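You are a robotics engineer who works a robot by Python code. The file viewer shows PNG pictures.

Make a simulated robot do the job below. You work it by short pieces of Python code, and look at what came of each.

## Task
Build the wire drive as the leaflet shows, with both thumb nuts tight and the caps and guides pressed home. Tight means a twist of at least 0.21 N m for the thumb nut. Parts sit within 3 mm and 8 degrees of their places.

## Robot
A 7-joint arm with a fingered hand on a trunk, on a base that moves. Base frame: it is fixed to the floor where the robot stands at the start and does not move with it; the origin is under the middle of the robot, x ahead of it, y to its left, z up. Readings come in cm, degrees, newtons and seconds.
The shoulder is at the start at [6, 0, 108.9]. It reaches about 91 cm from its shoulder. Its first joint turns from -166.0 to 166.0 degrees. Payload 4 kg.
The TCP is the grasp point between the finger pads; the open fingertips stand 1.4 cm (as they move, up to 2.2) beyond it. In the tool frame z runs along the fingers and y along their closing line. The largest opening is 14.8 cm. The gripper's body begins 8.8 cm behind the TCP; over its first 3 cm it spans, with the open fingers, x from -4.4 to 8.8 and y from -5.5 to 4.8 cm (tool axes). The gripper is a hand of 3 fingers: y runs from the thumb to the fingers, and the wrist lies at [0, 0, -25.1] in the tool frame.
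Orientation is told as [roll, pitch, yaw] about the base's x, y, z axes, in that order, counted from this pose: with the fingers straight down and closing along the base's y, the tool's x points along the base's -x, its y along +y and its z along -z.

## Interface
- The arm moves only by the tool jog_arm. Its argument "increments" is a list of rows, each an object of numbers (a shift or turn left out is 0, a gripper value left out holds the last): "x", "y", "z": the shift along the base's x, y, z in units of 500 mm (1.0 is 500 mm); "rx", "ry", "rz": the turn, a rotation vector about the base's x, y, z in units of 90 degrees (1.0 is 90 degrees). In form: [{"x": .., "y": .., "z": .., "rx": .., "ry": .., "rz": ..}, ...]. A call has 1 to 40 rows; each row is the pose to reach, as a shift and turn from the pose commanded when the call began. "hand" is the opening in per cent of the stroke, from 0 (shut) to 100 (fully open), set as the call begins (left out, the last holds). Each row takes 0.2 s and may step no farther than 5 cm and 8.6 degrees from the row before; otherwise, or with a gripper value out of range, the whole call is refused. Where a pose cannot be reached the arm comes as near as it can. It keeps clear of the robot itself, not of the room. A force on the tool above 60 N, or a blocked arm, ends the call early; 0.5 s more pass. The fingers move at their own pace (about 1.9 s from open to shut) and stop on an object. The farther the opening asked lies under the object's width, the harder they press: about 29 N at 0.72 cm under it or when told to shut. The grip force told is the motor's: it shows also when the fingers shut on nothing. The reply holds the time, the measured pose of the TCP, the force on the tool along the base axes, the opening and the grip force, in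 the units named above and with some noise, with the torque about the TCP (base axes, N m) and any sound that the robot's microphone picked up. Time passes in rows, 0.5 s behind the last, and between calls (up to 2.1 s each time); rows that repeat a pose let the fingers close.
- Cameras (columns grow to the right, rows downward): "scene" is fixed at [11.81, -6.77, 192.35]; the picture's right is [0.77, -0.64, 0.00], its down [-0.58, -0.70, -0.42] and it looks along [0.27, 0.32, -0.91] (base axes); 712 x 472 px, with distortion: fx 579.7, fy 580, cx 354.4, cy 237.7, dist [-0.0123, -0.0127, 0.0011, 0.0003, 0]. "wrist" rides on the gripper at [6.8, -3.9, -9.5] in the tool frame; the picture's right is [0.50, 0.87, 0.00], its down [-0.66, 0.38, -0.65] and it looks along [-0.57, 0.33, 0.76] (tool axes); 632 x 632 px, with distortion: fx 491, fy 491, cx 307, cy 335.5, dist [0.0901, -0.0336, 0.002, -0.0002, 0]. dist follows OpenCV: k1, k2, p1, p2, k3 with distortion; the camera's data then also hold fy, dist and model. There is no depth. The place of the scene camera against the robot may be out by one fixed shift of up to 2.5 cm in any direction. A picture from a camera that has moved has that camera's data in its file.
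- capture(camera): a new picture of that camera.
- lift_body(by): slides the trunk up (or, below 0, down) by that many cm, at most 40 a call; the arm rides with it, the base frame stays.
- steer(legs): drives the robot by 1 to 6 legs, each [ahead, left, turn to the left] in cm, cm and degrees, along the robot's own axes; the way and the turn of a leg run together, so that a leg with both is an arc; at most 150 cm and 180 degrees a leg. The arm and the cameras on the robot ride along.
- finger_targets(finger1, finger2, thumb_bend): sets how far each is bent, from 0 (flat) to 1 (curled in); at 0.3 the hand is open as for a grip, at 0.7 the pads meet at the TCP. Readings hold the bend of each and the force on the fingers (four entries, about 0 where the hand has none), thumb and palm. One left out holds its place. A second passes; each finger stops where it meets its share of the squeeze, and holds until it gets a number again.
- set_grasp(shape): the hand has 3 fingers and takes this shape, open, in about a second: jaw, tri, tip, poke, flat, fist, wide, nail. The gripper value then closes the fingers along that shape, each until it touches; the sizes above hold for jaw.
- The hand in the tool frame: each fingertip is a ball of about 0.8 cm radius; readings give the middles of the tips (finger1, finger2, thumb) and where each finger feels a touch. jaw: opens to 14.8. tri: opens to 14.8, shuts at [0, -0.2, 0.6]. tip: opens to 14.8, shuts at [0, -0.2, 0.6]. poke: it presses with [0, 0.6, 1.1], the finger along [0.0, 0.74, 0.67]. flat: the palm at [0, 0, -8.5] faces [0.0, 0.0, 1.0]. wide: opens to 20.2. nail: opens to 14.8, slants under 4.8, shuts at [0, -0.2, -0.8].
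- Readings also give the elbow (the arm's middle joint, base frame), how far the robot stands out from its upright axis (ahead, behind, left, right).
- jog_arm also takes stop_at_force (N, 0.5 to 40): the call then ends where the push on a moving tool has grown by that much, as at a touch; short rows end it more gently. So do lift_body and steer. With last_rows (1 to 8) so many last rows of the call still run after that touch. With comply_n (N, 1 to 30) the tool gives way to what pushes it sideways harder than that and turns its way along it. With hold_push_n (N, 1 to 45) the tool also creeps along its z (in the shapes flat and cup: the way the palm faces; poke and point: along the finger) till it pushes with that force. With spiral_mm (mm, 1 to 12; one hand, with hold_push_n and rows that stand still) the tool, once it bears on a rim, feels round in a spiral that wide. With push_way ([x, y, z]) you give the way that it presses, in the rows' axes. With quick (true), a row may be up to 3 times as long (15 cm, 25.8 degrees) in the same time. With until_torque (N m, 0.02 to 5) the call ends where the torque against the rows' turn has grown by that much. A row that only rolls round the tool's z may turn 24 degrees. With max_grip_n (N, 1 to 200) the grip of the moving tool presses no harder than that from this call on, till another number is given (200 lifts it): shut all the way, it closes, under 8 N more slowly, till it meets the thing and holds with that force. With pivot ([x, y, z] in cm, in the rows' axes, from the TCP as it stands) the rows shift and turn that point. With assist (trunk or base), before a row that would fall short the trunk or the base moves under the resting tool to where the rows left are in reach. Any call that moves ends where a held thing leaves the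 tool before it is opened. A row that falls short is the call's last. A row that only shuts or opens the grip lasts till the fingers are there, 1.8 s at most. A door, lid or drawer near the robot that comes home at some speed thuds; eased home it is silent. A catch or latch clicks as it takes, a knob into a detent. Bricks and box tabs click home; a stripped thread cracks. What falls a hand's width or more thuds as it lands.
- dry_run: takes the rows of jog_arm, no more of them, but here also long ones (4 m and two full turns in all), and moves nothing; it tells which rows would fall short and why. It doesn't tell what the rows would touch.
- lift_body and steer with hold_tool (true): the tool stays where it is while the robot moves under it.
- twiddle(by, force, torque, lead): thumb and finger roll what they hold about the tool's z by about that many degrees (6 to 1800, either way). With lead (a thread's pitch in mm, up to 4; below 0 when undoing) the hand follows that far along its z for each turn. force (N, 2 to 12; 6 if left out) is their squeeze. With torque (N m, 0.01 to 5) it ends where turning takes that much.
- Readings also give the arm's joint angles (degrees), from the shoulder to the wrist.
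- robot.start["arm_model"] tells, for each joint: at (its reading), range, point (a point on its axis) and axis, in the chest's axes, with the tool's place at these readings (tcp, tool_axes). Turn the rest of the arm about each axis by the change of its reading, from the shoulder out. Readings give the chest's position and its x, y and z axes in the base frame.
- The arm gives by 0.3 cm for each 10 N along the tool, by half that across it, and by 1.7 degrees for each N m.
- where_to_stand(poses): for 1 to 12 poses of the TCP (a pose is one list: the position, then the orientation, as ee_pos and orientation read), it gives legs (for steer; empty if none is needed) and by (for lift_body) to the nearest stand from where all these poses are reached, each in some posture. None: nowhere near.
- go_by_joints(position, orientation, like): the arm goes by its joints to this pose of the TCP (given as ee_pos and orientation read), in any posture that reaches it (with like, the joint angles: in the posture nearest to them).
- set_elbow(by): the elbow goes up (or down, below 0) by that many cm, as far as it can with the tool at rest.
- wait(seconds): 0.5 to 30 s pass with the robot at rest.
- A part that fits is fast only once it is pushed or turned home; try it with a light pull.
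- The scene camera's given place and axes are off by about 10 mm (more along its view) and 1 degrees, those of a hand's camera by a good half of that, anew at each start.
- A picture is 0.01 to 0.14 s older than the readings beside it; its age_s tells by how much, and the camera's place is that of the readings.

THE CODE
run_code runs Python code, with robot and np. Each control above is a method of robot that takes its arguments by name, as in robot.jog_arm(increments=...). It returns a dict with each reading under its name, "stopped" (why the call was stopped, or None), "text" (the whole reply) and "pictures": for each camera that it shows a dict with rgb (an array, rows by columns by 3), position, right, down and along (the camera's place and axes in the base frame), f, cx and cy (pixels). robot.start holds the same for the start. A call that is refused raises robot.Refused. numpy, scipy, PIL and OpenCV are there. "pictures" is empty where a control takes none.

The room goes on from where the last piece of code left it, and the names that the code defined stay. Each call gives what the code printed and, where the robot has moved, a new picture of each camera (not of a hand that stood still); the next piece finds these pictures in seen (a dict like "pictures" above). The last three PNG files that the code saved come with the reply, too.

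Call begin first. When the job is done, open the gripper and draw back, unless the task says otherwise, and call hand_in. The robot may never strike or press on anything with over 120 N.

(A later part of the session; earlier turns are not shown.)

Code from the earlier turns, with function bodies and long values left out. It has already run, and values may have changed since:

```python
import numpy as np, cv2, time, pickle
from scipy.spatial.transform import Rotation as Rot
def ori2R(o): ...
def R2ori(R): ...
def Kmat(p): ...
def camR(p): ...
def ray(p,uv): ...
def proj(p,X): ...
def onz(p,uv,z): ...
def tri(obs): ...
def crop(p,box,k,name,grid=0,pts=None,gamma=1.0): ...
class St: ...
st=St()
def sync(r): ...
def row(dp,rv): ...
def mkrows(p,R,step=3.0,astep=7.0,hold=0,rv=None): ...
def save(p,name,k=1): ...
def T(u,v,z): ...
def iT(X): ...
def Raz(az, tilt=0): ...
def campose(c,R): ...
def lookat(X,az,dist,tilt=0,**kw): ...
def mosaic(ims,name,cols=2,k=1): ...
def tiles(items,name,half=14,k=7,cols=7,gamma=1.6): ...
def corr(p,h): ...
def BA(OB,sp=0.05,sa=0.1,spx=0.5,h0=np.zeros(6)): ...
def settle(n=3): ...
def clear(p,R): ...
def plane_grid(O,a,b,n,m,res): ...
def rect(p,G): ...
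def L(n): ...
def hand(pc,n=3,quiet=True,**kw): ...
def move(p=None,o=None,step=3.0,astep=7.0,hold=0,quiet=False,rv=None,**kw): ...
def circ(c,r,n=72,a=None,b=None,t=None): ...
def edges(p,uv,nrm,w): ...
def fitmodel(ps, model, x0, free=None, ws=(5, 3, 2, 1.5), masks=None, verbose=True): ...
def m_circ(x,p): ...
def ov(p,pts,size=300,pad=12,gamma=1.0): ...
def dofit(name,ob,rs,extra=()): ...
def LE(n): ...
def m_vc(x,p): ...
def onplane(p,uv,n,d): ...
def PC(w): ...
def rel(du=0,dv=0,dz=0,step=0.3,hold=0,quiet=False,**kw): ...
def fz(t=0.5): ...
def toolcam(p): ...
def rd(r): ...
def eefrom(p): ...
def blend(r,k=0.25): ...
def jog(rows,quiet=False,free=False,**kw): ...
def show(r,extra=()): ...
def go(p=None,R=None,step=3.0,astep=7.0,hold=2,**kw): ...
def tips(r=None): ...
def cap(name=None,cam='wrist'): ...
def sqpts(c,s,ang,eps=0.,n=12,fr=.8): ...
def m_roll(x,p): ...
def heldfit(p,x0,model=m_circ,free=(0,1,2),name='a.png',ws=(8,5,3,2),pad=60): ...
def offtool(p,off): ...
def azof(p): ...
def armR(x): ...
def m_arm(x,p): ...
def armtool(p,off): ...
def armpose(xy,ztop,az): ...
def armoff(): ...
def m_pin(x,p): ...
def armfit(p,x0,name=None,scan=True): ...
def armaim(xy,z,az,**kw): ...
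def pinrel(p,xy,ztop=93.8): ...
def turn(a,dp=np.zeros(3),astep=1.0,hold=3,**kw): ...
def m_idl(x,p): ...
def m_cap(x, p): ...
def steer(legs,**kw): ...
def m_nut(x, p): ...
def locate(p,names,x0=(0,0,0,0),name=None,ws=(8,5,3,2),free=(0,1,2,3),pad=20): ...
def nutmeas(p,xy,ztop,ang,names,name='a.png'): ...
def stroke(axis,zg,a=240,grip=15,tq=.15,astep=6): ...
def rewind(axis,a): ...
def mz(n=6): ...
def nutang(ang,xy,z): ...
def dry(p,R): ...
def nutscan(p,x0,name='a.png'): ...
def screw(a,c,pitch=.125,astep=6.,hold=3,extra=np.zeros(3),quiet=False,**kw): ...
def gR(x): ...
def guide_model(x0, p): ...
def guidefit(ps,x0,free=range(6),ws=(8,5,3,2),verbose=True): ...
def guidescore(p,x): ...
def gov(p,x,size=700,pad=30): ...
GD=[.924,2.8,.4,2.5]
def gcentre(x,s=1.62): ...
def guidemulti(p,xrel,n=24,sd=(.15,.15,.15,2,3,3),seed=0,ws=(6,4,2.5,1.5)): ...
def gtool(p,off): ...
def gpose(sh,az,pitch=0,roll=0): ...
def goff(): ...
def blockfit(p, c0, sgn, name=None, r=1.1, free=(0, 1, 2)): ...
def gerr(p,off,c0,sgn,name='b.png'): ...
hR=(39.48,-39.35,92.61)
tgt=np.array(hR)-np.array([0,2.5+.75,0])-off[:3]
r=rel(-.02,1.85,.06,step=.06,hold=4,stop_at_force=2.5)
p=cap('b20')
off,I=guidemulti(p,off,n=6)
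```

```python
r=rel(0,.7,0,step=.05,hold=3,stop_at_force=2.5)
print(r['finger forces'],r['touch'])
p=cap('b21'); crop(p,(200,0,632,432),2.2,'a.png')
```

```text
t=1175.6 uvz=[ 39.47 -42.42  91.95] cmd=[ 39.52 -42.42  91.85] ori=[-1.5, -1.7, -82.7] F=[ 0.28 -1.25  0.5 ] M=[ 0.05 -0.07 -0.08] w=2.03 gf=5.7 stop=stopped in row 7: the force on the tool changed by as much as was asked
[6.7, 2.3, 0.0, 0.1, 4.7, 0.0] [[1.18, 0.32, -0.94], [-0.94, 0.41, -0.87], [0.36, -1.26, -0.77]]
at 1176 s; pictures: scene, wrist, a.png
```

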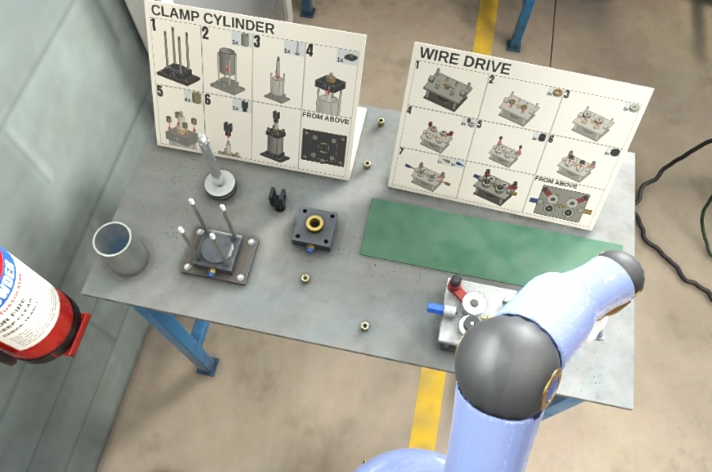

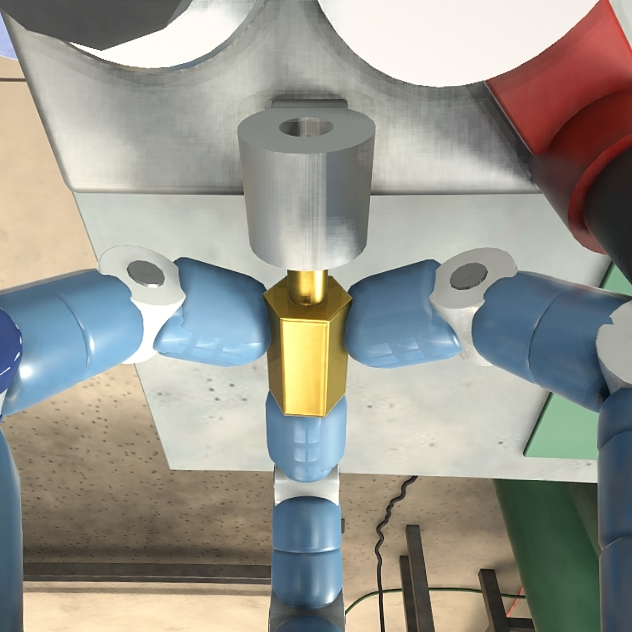

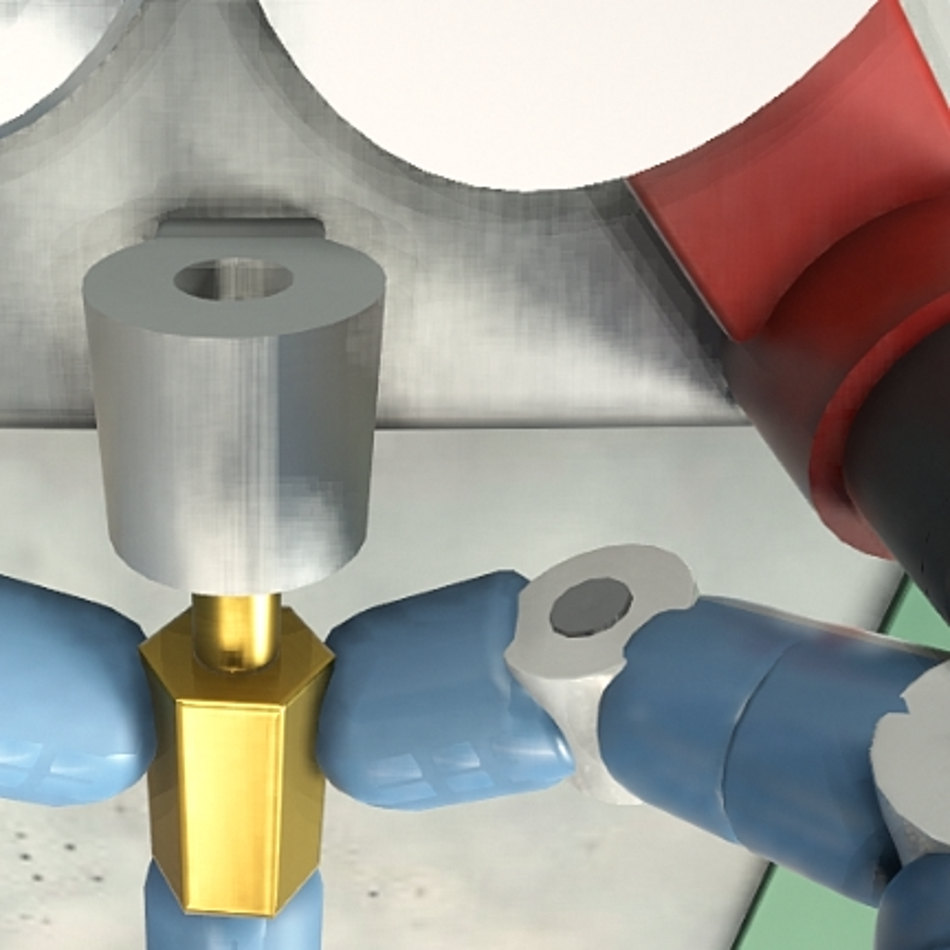

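```python
r=rel(0,-.08,0,step=.04,hold=3); print(r['finger forces'])
pa=cap('b22')
r=hand(PC(2.42),n=5,quiet=False); print(r['finger forces'],r['touch'],r['fingertips'])
p=cap('b23'); off2,I=guidemulti(p,off,n=16); I.save('a.png'); err=gerr(p,off2,hR,-1)
```

```text
t=1176.7 uvz=[ 39.56 -42.52  91.95] cmd=[ 39.52 -42.5   91.85] ori=[-1.6, -1.7, -82.6] Fm=[-0.04 -0.35 -0.21] M=[-0.02 -0.05 -0.03] w=2.04 gf=6.2 stop=None
[5.1, 2.1, 0.0, 0.0, 5.1, 0.0]
t=1178.1 uvz=[ 39.57 -42.54  91.97] cmd=[ 39.52 -42.5   91.85] ori=[-1.6, -1.7, -82.6] Fm=[-0.11 -0.   -0.44] M=[-0.    0.01 -0.02] w=2.31 gf=0.0 stop=None
Traceback (most recent call last):
  File "code129", line 3, in <module>
    r=hand(PC(2.42),n=5,quiet=False); print(r['finger forces'],r['touch'],r['fingertips'])
                                                               ~^^^^^^^^^
KeyError: 'touch'
at 1178 s; pictures: scene, wrist
```

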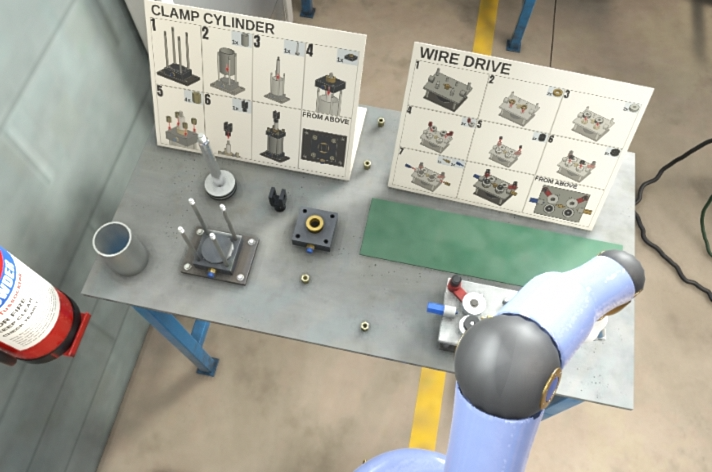

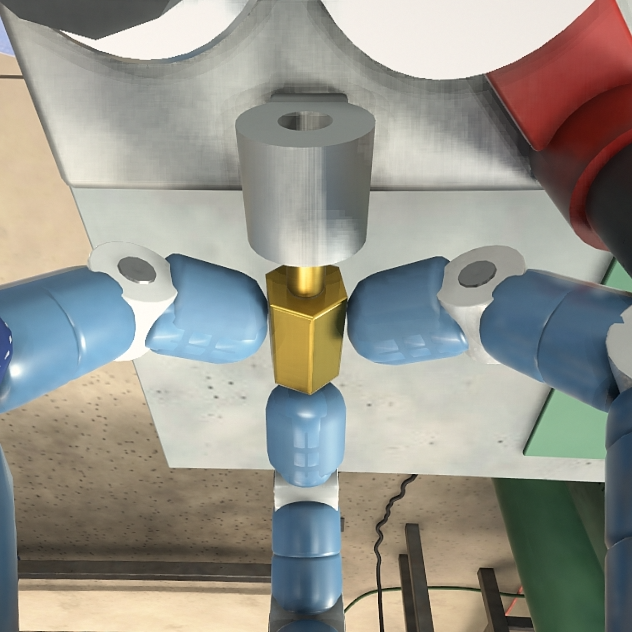

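```python
r=robot.wait(seconds=2); print(r['text'][:700])
p=cap('b23')
best=[]
for roll in (-30,-15,15,30):
    o=off.copy(); o[2]-=.2; o[4]=-7; o[5]=roll
    o2,I=guidemulti(p,o,n=10,sd=(.08,.1,.1,1,4,6)); xx=o2.copy(); xx[:3]+=iT(p['ee']); best.append((guidescore(p,xx),o2,I))
best.sort(key=lambda t:-t[0]); off2=best[0][1]; best[0][2].save('a.png'); print(off2)
err=gerr(p,off2,hR,-1)
crop(p,(200,200,420,440),4,'c.png')
```

```text
time: 1180.1
ee_pos: [57.46, -8.56, 91.97]
orientation: [-1.6, -1.7, -82.6]
ft_force: [0.2, 0.6, -0.9]
mean force: [-0.16, -0.14, -0.1]
wrist_torque: [0.0, -0.01, 0.0]
grip_width: 2.31
grip_force: 0.1
shape: nail
bend: [0.7, 0.7, 0.56]
finger forces: [0.1, 0.0, 0.0, 0.0, 0.0, 0.0]
fingertips: [[1.61, 0.9, -0.82], [-1.69, 0.93, -0.87], [0.03, -2.05, -0.88]]
joint angles: [-15.2, 33.5, -44.3, 109.5, 27.8, 50.6, -11.9]
elbow: [31.39, -6.77, 135.79]
trunk travel left (down, up): [-52.5, 6.5]
robot x, y, heading: [12.35, -25.8, 38.7]
stands out: [52.7, 35.3, 34.0, 29.8]
chest position: [12.26, -25.59, 108.9]
chest axes: [[0.7802, 0.6256, -0.0001], [-0.6256, 0.7802, 0.0], [0.0, 0.0001, 1.0]]
    72 [-0.08  1.86  0.59] [ 88.05 -10.62 -22.59]
    69 [-0.08  1.87  0.6 ] [ 88.08 -10.67 -22.52]
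    69 [-0.11  2.11  0.87] [ 87.98 -12.01 -14.5 ]
    74 [-0.11  2.08  0.83] [ 87.98 -11.78 -14.77]
    71 [-0.11  2.21  0.88] [ 87.97 -10.28 -14.24]
    69 [-0.11  2.12  0.88] [ 87.97 -12.06 -14.43]
    72 [-0.08  1.89  0.61] [ 87.89 -10.57  37.44]
    72 [-0.08  1.88  0.61] [ 87.92 -10.58  37.44]
    71 [-0.08  1.89  0.61] [ 87.91 -10.46  37.38]
    72 [-0.08  1.86  0.59] [ 88.05 -10.62  37.41]
    69 [-0.08  1.87  0.6 ] [ 88.08 -10.67  37.48]
    69 [-0.11  2.11  0.87] [ 87.98 -12.01  45.5 ]
[ -0.11   2.08   0.83  87.98 -11.78 -14.77   0.92   2.8    0.4    2.5 ]
   fit [ 39.42 -39.41  92.54] med res 0.08 n 80
hole rel [-0.01  3.17  0.72] tip rel [-0.03  4.52  1.34] hole-tip [ 0.01 -1.35 -0.63] | by cmd: hole-tip [-0.01 -1.37 -0.58]
at 1180 s; pictures: scene, wrist, a.png, b.png, c.png
```

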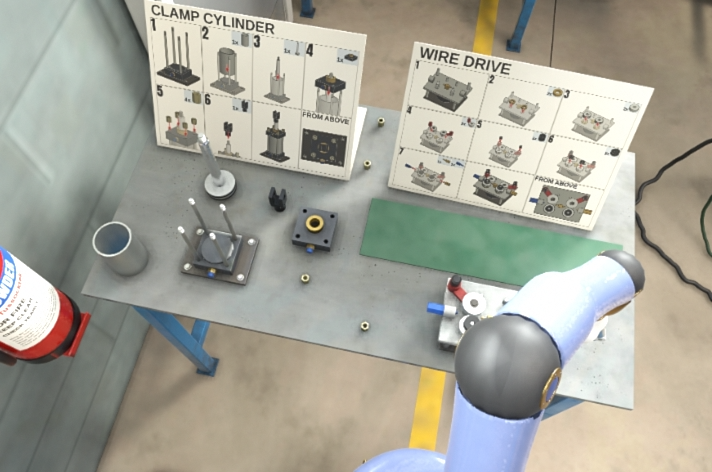

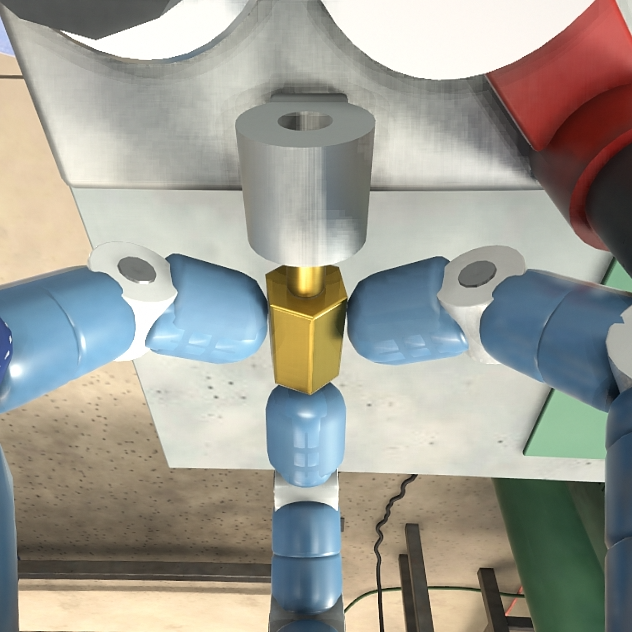

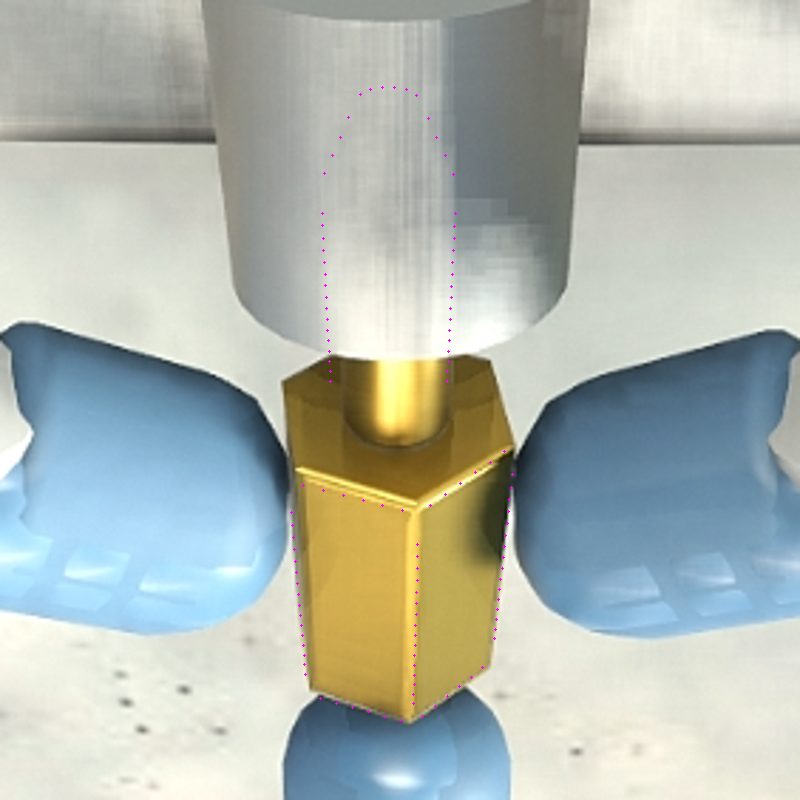

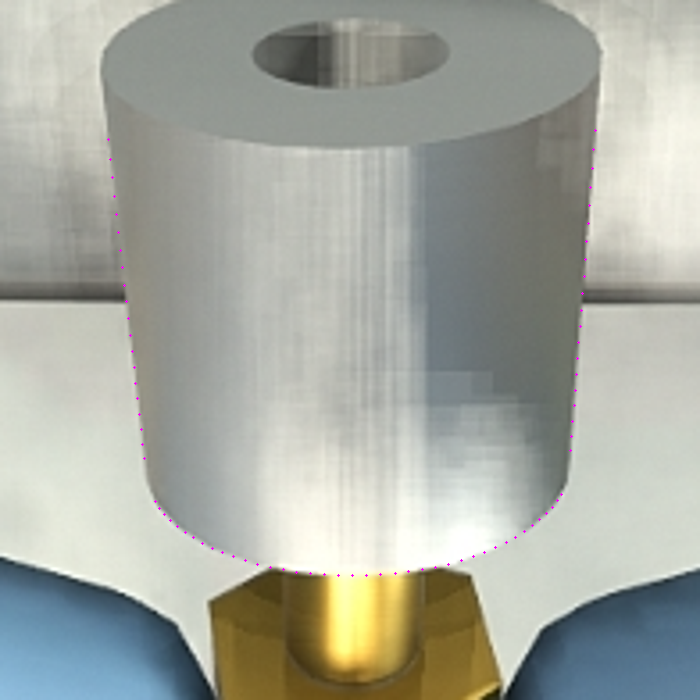

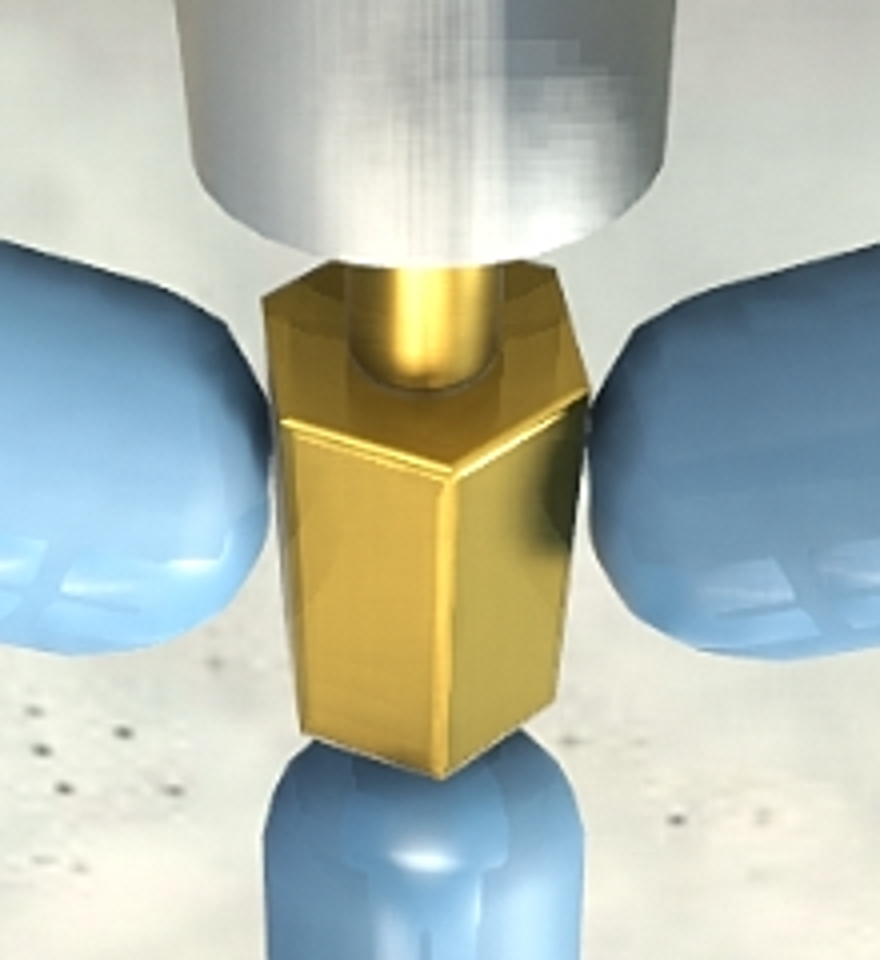

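```python
Sg=iT(st.p)+np.array([-.07,1.83,.55]); print(Sg)
R_nom=Raz(-90)   # nominal hand for a level guide that points along +v
Rg=R_nom.T@np.array(gR([0,0,0,90,0,0])).T; cg=R_nom.T@T(-.03,3.0,.84)
r=rel(0,-.45,.1,step=.05,hold=1,stop_at_force=2.5)
r=hand(PC(3.0),n=4,quiet=False); print(r['finger forces'])
p=cap('b24'); o=off2.copy(); o[:3]=Sg-iT(st.p); o[3:6]=[88,-10.6,-22.5]; o,I=guidemulti(p,o,n=8,sd=(.05,.05,.05,1,2,3))
P_,R_=gpose(Sg,88.3,-10.6,3); print(iT(P_),R2ori(R_))
P2,R2_=gpose(np.array(hR),89.76,0,-30); print(iT(P2),R2ori(R2_))
print(robot.dry_run(increments=mkrows(P2,R2_,3,7))['text'][:400])
r=go(P_,R_,step=.08,astep=.7,hold=3,stop_at_force=2.5); print(r['finger forces'])
p=cap('b25'); o[:3]=Sg-iT(st.p); o[3:6]=[88,-10.6,-22.5]; o,I=guidemulti(p,o,n=8,sd=(.05,.05,.05,1,2,3)); I.save('a.png'); print(Sg-iT(st.p))
```

```text
[ 39.45 -40.67  92.4 ]
t=1182.5 uvz=[ 39.46 -42.88  92.02] cmd=[ 39.52 -42.95  91.95] ori=[-1.6, -1.7, -82.6] F=[-0.64 -0.   -0.6 ] M=[0.   0.04 0.  ] w=2.34 gf=0.1 stop=None
t=1183.7 uvz=[ 39.45 -42.87  92.02] cmd=[ 39.52 -42.95  91.95] ori=[-1.6, -1.7, -82.6] Fm=[0.09 0.18 0.04] M=[ 0.02 -0.   -0.01] w=2.86 gf=0.1 stop=None
[0.0, 0.0, 0.1, 0.0, 0.0, 0.1]
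    71 [-0.11  2.54  0.76] [ 88.15 -10.69 -14.69]
    69 [-0.11  2.47  0.77] [ 88.14 -12.3  -14.74]
    68 [-0.09  2.33  0.5 ] [ 88.47  -9.46 -21.65]
[ 39.35 -43.46  91.02] [ -7.92   7.68 -83.35]
[ 39.91 -42.35  91.9 ] [ 26.57  14.48 -78.21]
every row is in reach
fingertips at the last pose, as now bent (base frame): [[58.0, -6.4, 93.7], [58.7, -10.2, 92.6], [55.2, -8.6, 91.6]]
t=1187.9 uvz=[ 39.46 -43.26  91.  ] cmd=[ 39.38 -43.41  91.01] ori=[-7.7, 7.7, -83.2] Fm=[0.1  0.42 0.29] M=[-0.05 -0.01 -0.03] w=2.86 gf=0.1 stop=None
[0.0, 0.0, 0.0, 0.0, 0.1, 0.1]
    69 [0.03 2.68 1.3 ] [ 87.64  -9.45 -18.71]
    69 [0.03 2.68 1.3 ] [ 87.63  -9.47 -18.69]
    65 [0.05 2.81 1.52] [ 87.39 -10.33 -22.76]
[0.07 2.74 1.38]
at 1188 s; pictures: scene, wrist, a.png
```

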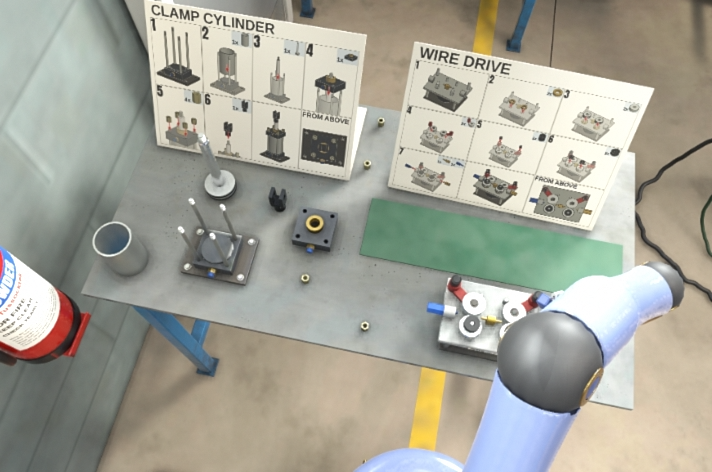

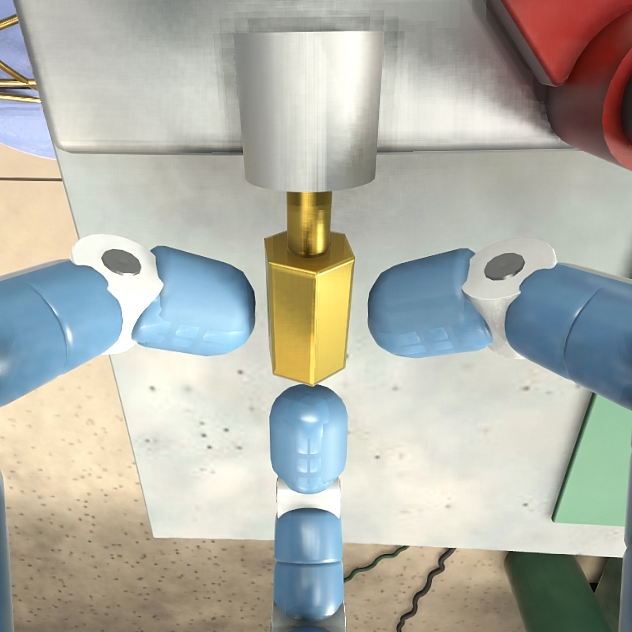

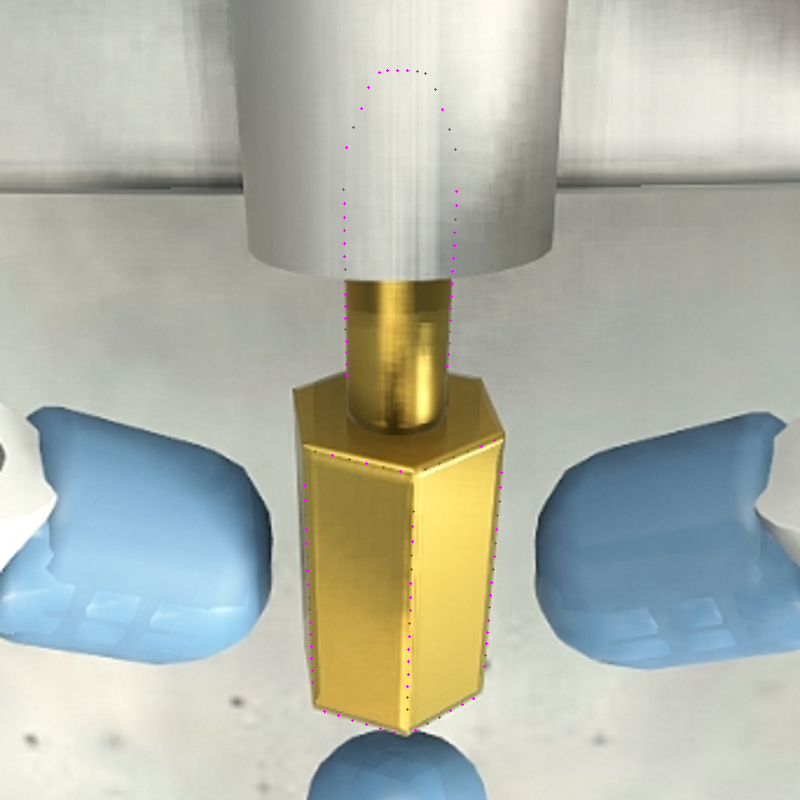

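```python
r=hand(0,n=8,max_grip_n=6,quiet=False); print(r['finger forces'],r.get('touch'),r['fingertips'])
def hexfit(p,o,n=16,sd=(.06,.1,.1,1,3,6)):
    o,I=guidemulti(p,o,n=n,sd=sd); return o,I
p=cap('b26'); o[:3]=Sg-iT(st.p); o[3:6]=[88,-10,-26]; o,I=hexfit(p,o); I.save('a.png')
```

```text
t=1190.3 uvz=[ 39.45 -43.25  91.  ] cmd=[ 39.38 -43.41  91.01] ori=[-7.8, 7.7, -83.2] Fm=[-0.02  0.09 -0.08] M=[-0.02  0.01  0.01] w=1.29 gf=5.8 stop=None
[3.1, 1.7, 0.1, 0.1, 3.4, 0.0] [[1.05, 0.38, -0.86], [0.03, -0.02, -0.88], [0.28, -1.11, -0.83]] [[1.25, 0.77, -0.95], [-0.5, 0.32, -0.93], [-0.06, -1.72, -0.83]]
    78 [0.04 2.68 1.32] [ 87.57  -8.26 -21.39]
    75 [0.04 2.68 1.32] [ 87.6   -8.3  -21.45]
    75 [0.04 2.65 1.33] [ 87.4   -9.29 -21.23]
at 1190 s; pictures: scene, wrist, a.png
```

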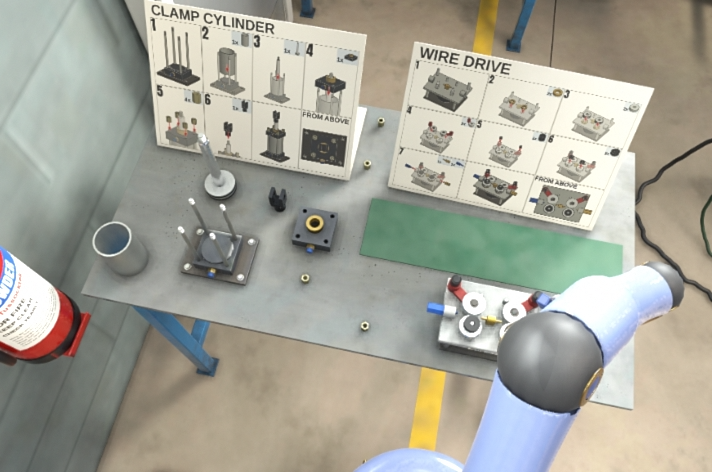

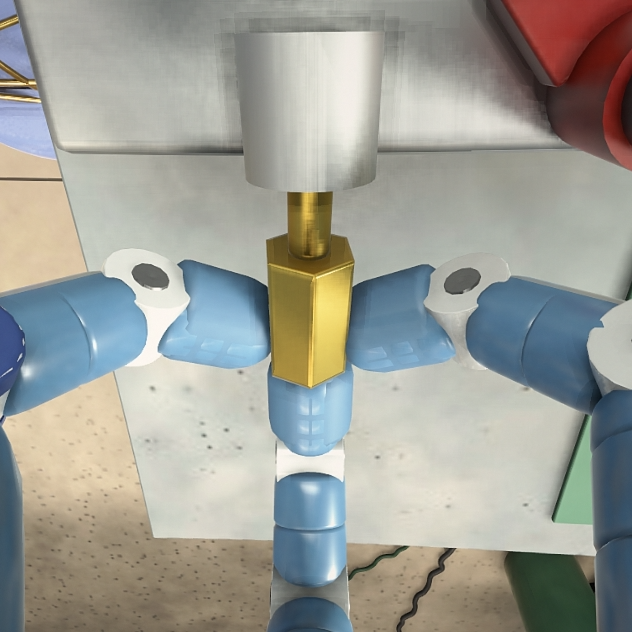

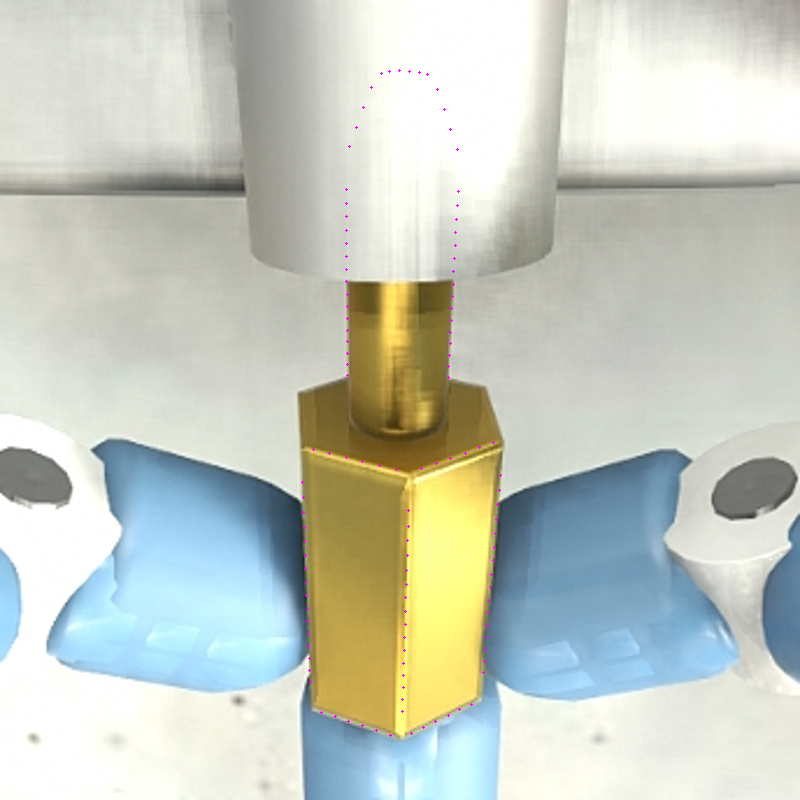

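```python
o[4]=-9.6; o[3]=87.7
Rg=st.R.T@np.array(gR(o)).T; cg=st.R.T@T(*o[:3])
hR2=np.array([39.47,-39.38,92.59])
P_,R_=gpose(hR2-[0,1.33,0],89.76,0,-21.4); print(iT(P_),R2ori(R_))
r=go(P_,R_,step=.06,astep=.6,hold=4,stop_at_force=3); print(r['finger forces'])
if not r['stopped']:
    r=rel(0,.7,0,step=.05,hold=4,stop_at_force=2.5); print(r['finger forces'])
p=cap('b27'); o,I=hexfit(p,goff(),sd=(.05,.05,.05,1,2,3)); I.save('a.png'); print(goff()[:6]); err=gerr(p,o,hR,-1)
```

```text
[ 39.53 -43.58  91.74] [ -3.08  -0.67 -80.93]
t=1194.7 uvz=[ 39.63 -43.6   91.88] cmd=[ 39.55 -43.58  91.77] ori=[-3.4, -0.6, -80.9] Fm=[-0.37 -0.05 -0.59] M=[-0.01 -0.    0.01] w=1.27 gf=6.2 stop=None
[3.9, 2.2, 0.0, 0.0, 4.1, 0.0]
t=1198.7 uvz=[ 39.58 -42.84  91.84] cmd=[ 39.55 -42.88  91.77] ori=[-3.4, -0.6, -81.0] Fm=[-0.26 -0.21 -0.38] M=[-0.   -0.04 -0.03] w=1.24 gf=5.7 stop=None
[4.6, 2.0, 0.0, 0.0, 4.6, 0.0]
    70 [-0.06  2.42  0.28] [ 89.18   4.42 -16.79]
    66 [-0.08  3.    1.  ] [ 89.35   0.44 -21.46]
    65 [-0.05  2.67  0.56] [ 89.66   4.22 -24.21]
[ -0.06   2.86   0.86  89.77  -0.11 -21.28]
   fit [ 39.62 -39.46  92.64] med res 0.06 n 80
hole rel [0.01 3.6  0.79] tip rel [-0.02  4.92  0.09] hole-tip [ 0.03 -1.31  0.71] | by cmd: hole-tip [-0.05 -1.38  0.75]
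at 1199 s; pictures: scene, wrist, a.png, b.png
```

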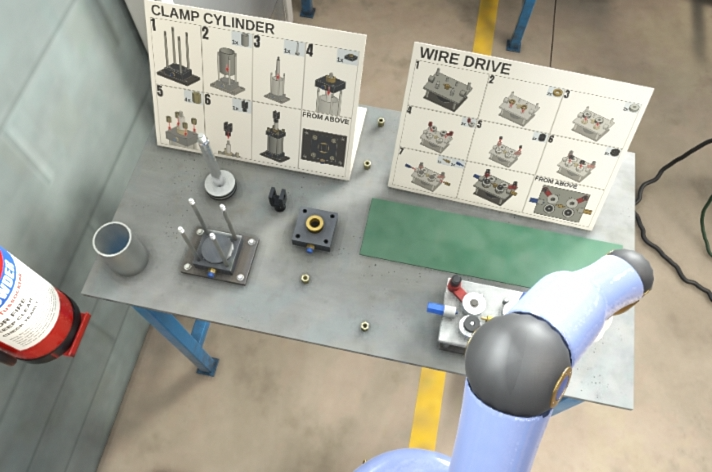

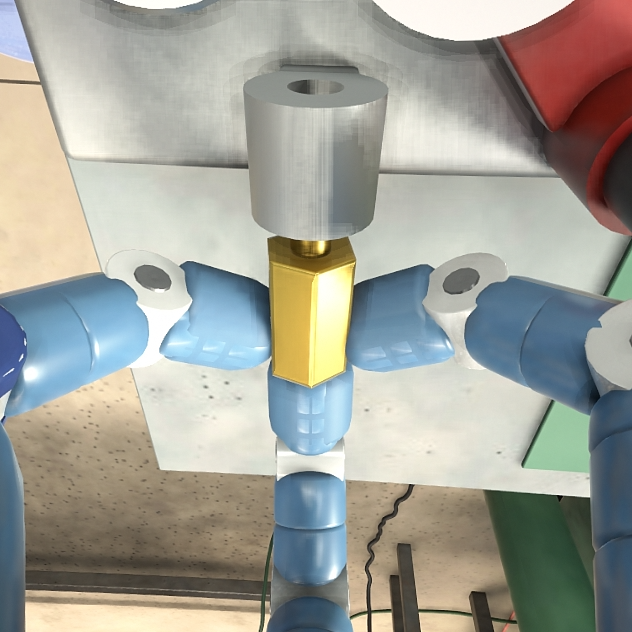

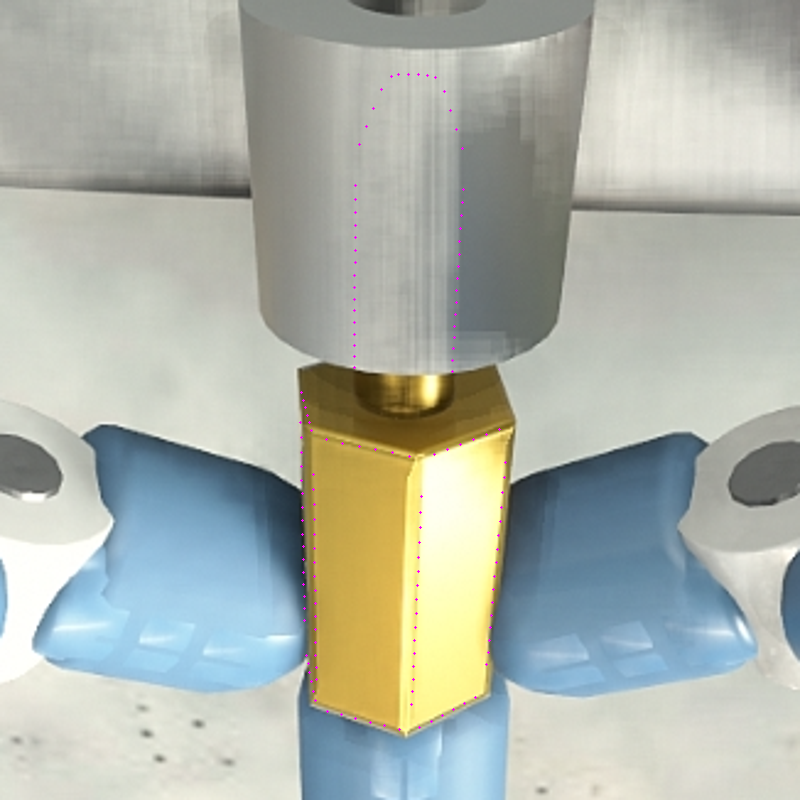

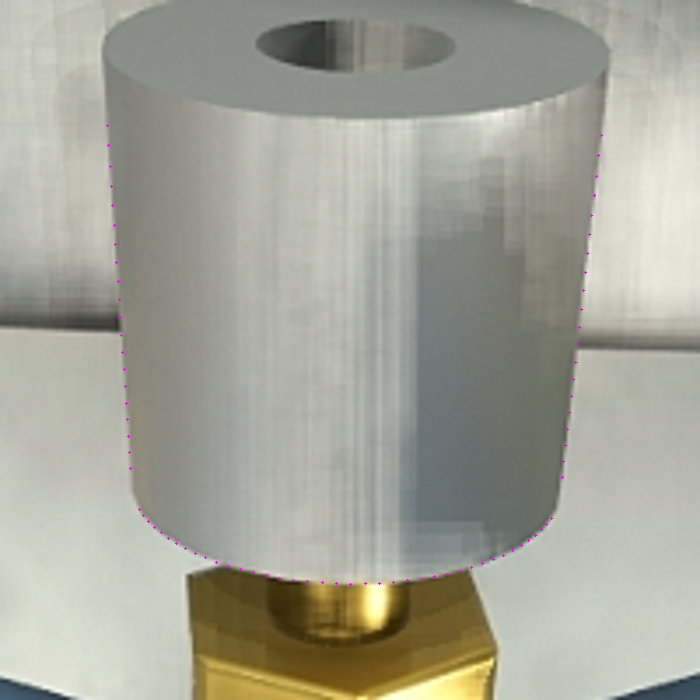

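```python
def rollto(S,r0,r1,n=20,hold=3,**kw):
    rows=[]
    for a in np.linspace(r0,r1,n+1)[1:]:
        P,R=gpose(S,89.76,0,a); rows.append(row(P-st.p,Rot.from_matrix(R@st.R.T).as_rotvec(degrees=True)))
    r=jog(rows+[rows[-1]]*hold,quiet=True,**kw); show(r); print(r['finger forces']); return r
S_=iT(st.p)+goff()[:3]; S_[0]=39.5; S_[2]=92.6; print(S_)
r=rollto(S_,-21.3,-40,stop_at_force=3)
p=cap('b28'); save(p,'a.png')
if not r['stopped']:
    r=rollto(S_,-40,-60,stop_at_force=3)
p=cap('b29'); print(goff()[:6])
xx=goff(); xx[:3]+=iT(p['ee']); xx=guidefit([p],xx,free=(0,1,5),ws=(6,4,2.5,1.5)); gov(p,xx,800).save('b.png')
```

```text
[ 39.5  -40.02  92.6 ]
t=1203.5 uvz=[ 39.78 -42.89  91.99] cmd=[ 39.83 -42.88  91.81] ori=[13.4, 8.5, -79.8] Fm=[ 0.11 -0.01 -0.1 ] M=[-0.    0.04 -0.01] w=1.29 gf=5.9 stop=None
[4.0, 1.9, 0.0, 0.0, 4.1, 0.0]
t=1208.3 uvz=[ 40.07 -42.89  92.08] cmd=[ 40.07 -42.88  91.98] ori=[31.6, 17.5, -75.7] Fm=[-0.29  0.   -0.64] M=[-0.06 -0.04  0.01] w=1.18 gf=6.0 stop=None
[3.9, 1.9, 0.0, 0.0, 4.4, 0.1]
[ -0.57   2.87   0.62  89.76  -0.   -60.  ]
   fit [ 39.55 -40.01  92.69  89.76  -0.   -63.38   0.92   2.8    0.4    2.5 ] med res 0.3 n 79
at 1208 s; pictures: scene, wrist, a.png, b.png
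```

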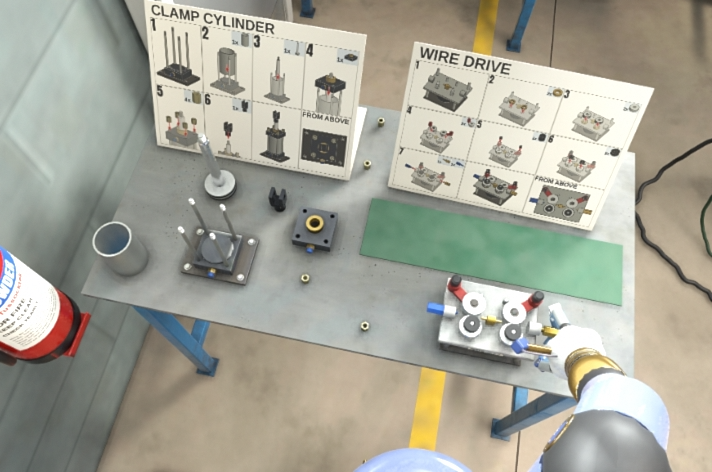

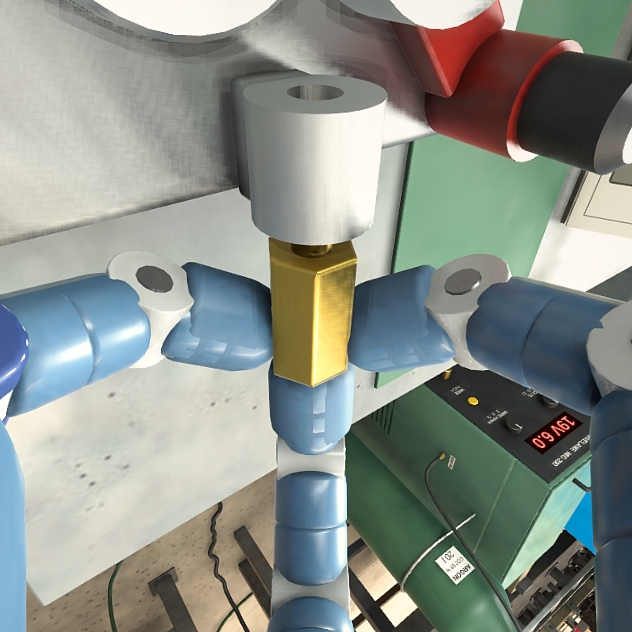

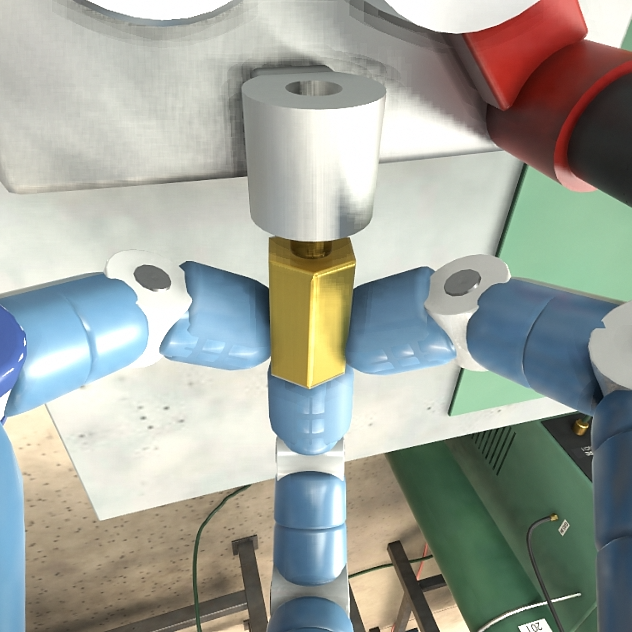

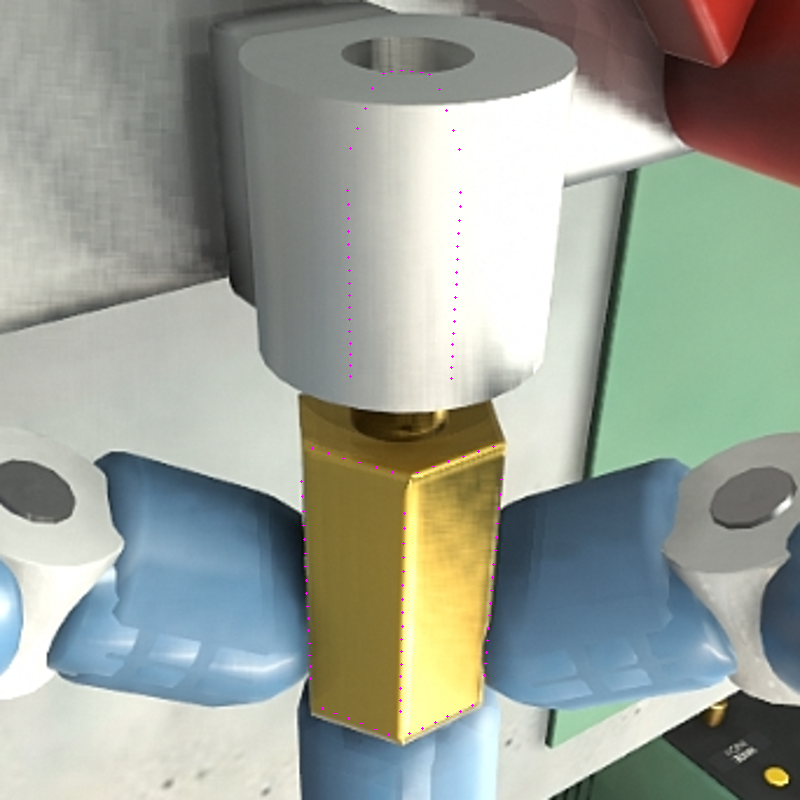

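```python
r=rel(0,.85,0,step=.04,hold=3,stop_at_force=4); print(r['finger forces'],r.get('touch'),r.get('heard'))
p=cap('b30'); crop(p,(60,40,460,440),2.4,'a.png')
```

```text
t=1213.5 uvz=[ 40.08 -42.15  91.89] cmd=[ 40.07 -42.03  91.98] ori=[31.6, 17.5, -75.7] Fm=[ 0.6  -2.84  0.19] M=[0.05 0.08 0.08] w=1.19 gf=5.7 stop=None
[4.5, 2.3, 0.1, 0.0, 6.0, 0.0] [[0.97, 0.29, -0.9], [0.2, 0.01, -0.93], [0.31, -1.09, -0.93]] None
at 1214 s; pictures: scene, wrist, a.png
```

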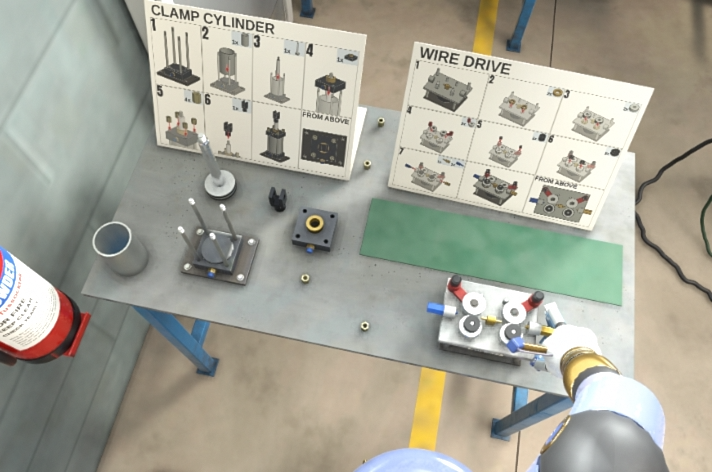

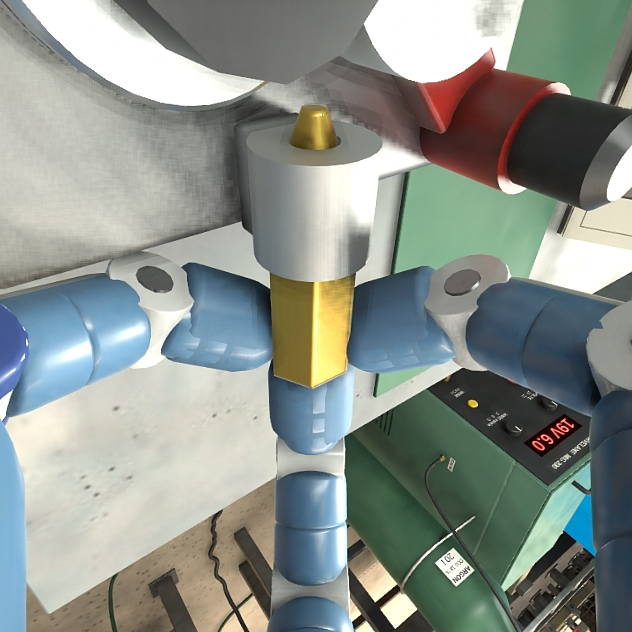

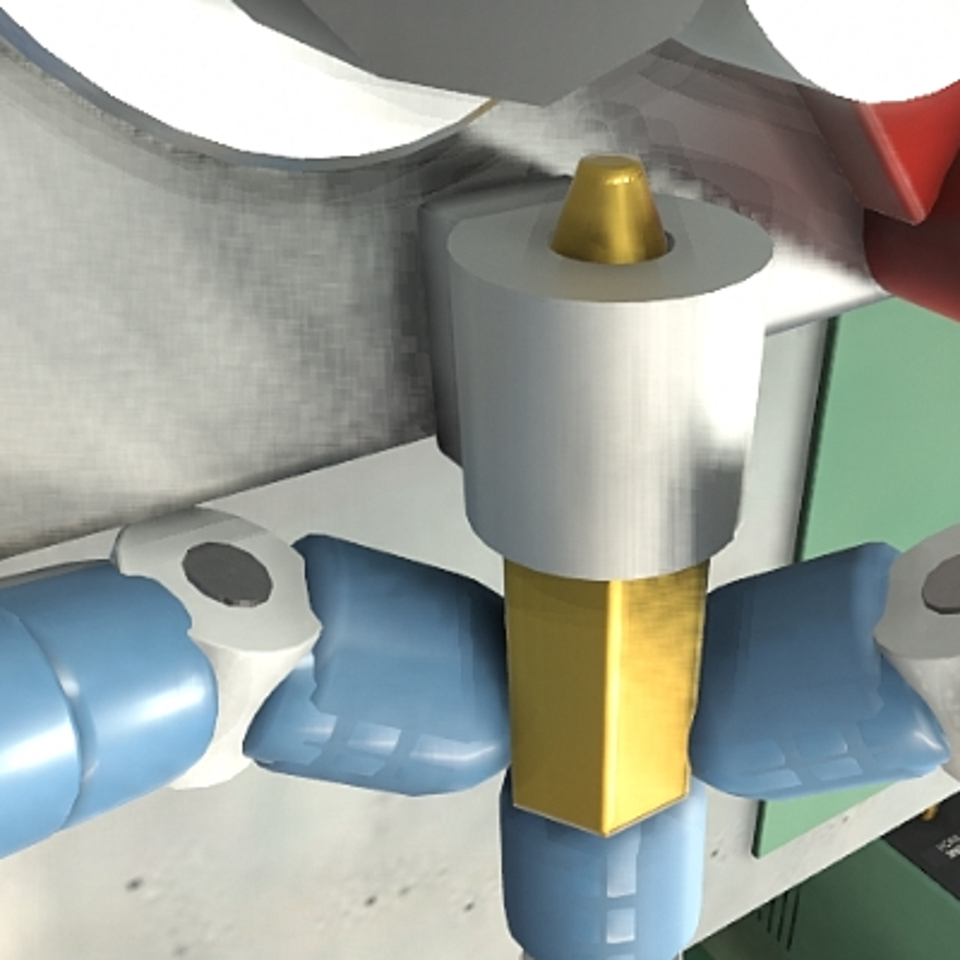

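```python
r=rel(0,-.25,0,step=.05,hold=2); print(r['finger forces'])
r=hand(PC(2.2),n=5,quiet=False); print(r['finger forces'])
r=rel(0,-2.2,0,step=.1,hold=2,stop_at_force=3)
p=cap('b31'); save(p,'a.png')
Rg=R_nom.T@np.array(gR([0,0,0,90,0,0])).T
P_=T(39.49,-44.8,92.6-.82); R_=Raz(-90.24)
r=go(P_,R_,step=.2,astep=2.5,hold=2,stop_at_force=3)
r=hand(0,n=5,quiet=False); print(r['finger forces'],r['fingertips'])
p=cap('b32'); xx=np.r_[hR2-[0,.15,0],89.76,0,0,GD]; xx=guidefit([p],xx,free=(0,1,5),ws=(6,4,2.5,1.5)); gov(p,xx,800).save('b.png')
```

```text
t=1215.0 uvz=[ 39.99 -42.23  91.86] cmd=[ 40.07 -42.28  91.98] ori=[31.6, 17.5, -75.7] Fm=[ 0.08 -0.08 -0.41] M=[-0.01  0.02  0.02] w=1.19 gf=6.4 stop=None
[4.5, 1.8, 0.0, 0.0, 4.5, 0.0]
t=1217.0 uvz=[ 40.05 -42.48  91.93] cmd=[ 40.07 -42.28  91.98] ori=[31.5, 17.6, -75.7] Fm=[ 0.85 -1.83  1.  ] M=[0.06 0.13 0.11] w=2.01 gf=0.0 stop=None
[0.1, 0.0, 0.1, 0.1, 4.4, 0.0]
t=1222.2 uvz=[ 40.07 -44.47  91.98] cmd=[ 40.07 -44.48  91.98] ori=[31.5, 17.5, -75.8] Fm=[-0.03 -0.52 -0.19] M=[ 0.    0.   -0.01] w=2.23 gf=0.1 stop=None
t=1225.8 uvz=[ 39.46 -44.86  91.92] cmd=[ 39.48 -44.81  91.81] ori=[0.0, 0.0, -81.5] Fm=[ 0.18  0.01 -0.04] M=[ 0.02 -0.03 -0.01] w=2.23 gf=0.1 stop=None
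t=1227.8 uvz=[ 39.47 -44.84  91.93] cmd=[ 39.48 -44.81  91.81] ori=[0.1, 0.1, -81.5] Fm=[0.01 0.17 0.2 ] M=[-0.02 -0.01  0.04] w=0.01 gf=6.2 stop=None
[0.1, 0.0, 0.1, 0.0, 0.1, 0.0] [[0.59, 0.43, -0.83], [-0.7, 0.38, -0.8], [0.0, -0.69, -0.79]]
   fit [ 39.45 -39.43  92.59  89.76   0.     4.35   0.92   2.8    0.4    2.5 ] med res 0.65 n 92
at 1228 s; pictures: scene, wrist, a.png, b.png
```

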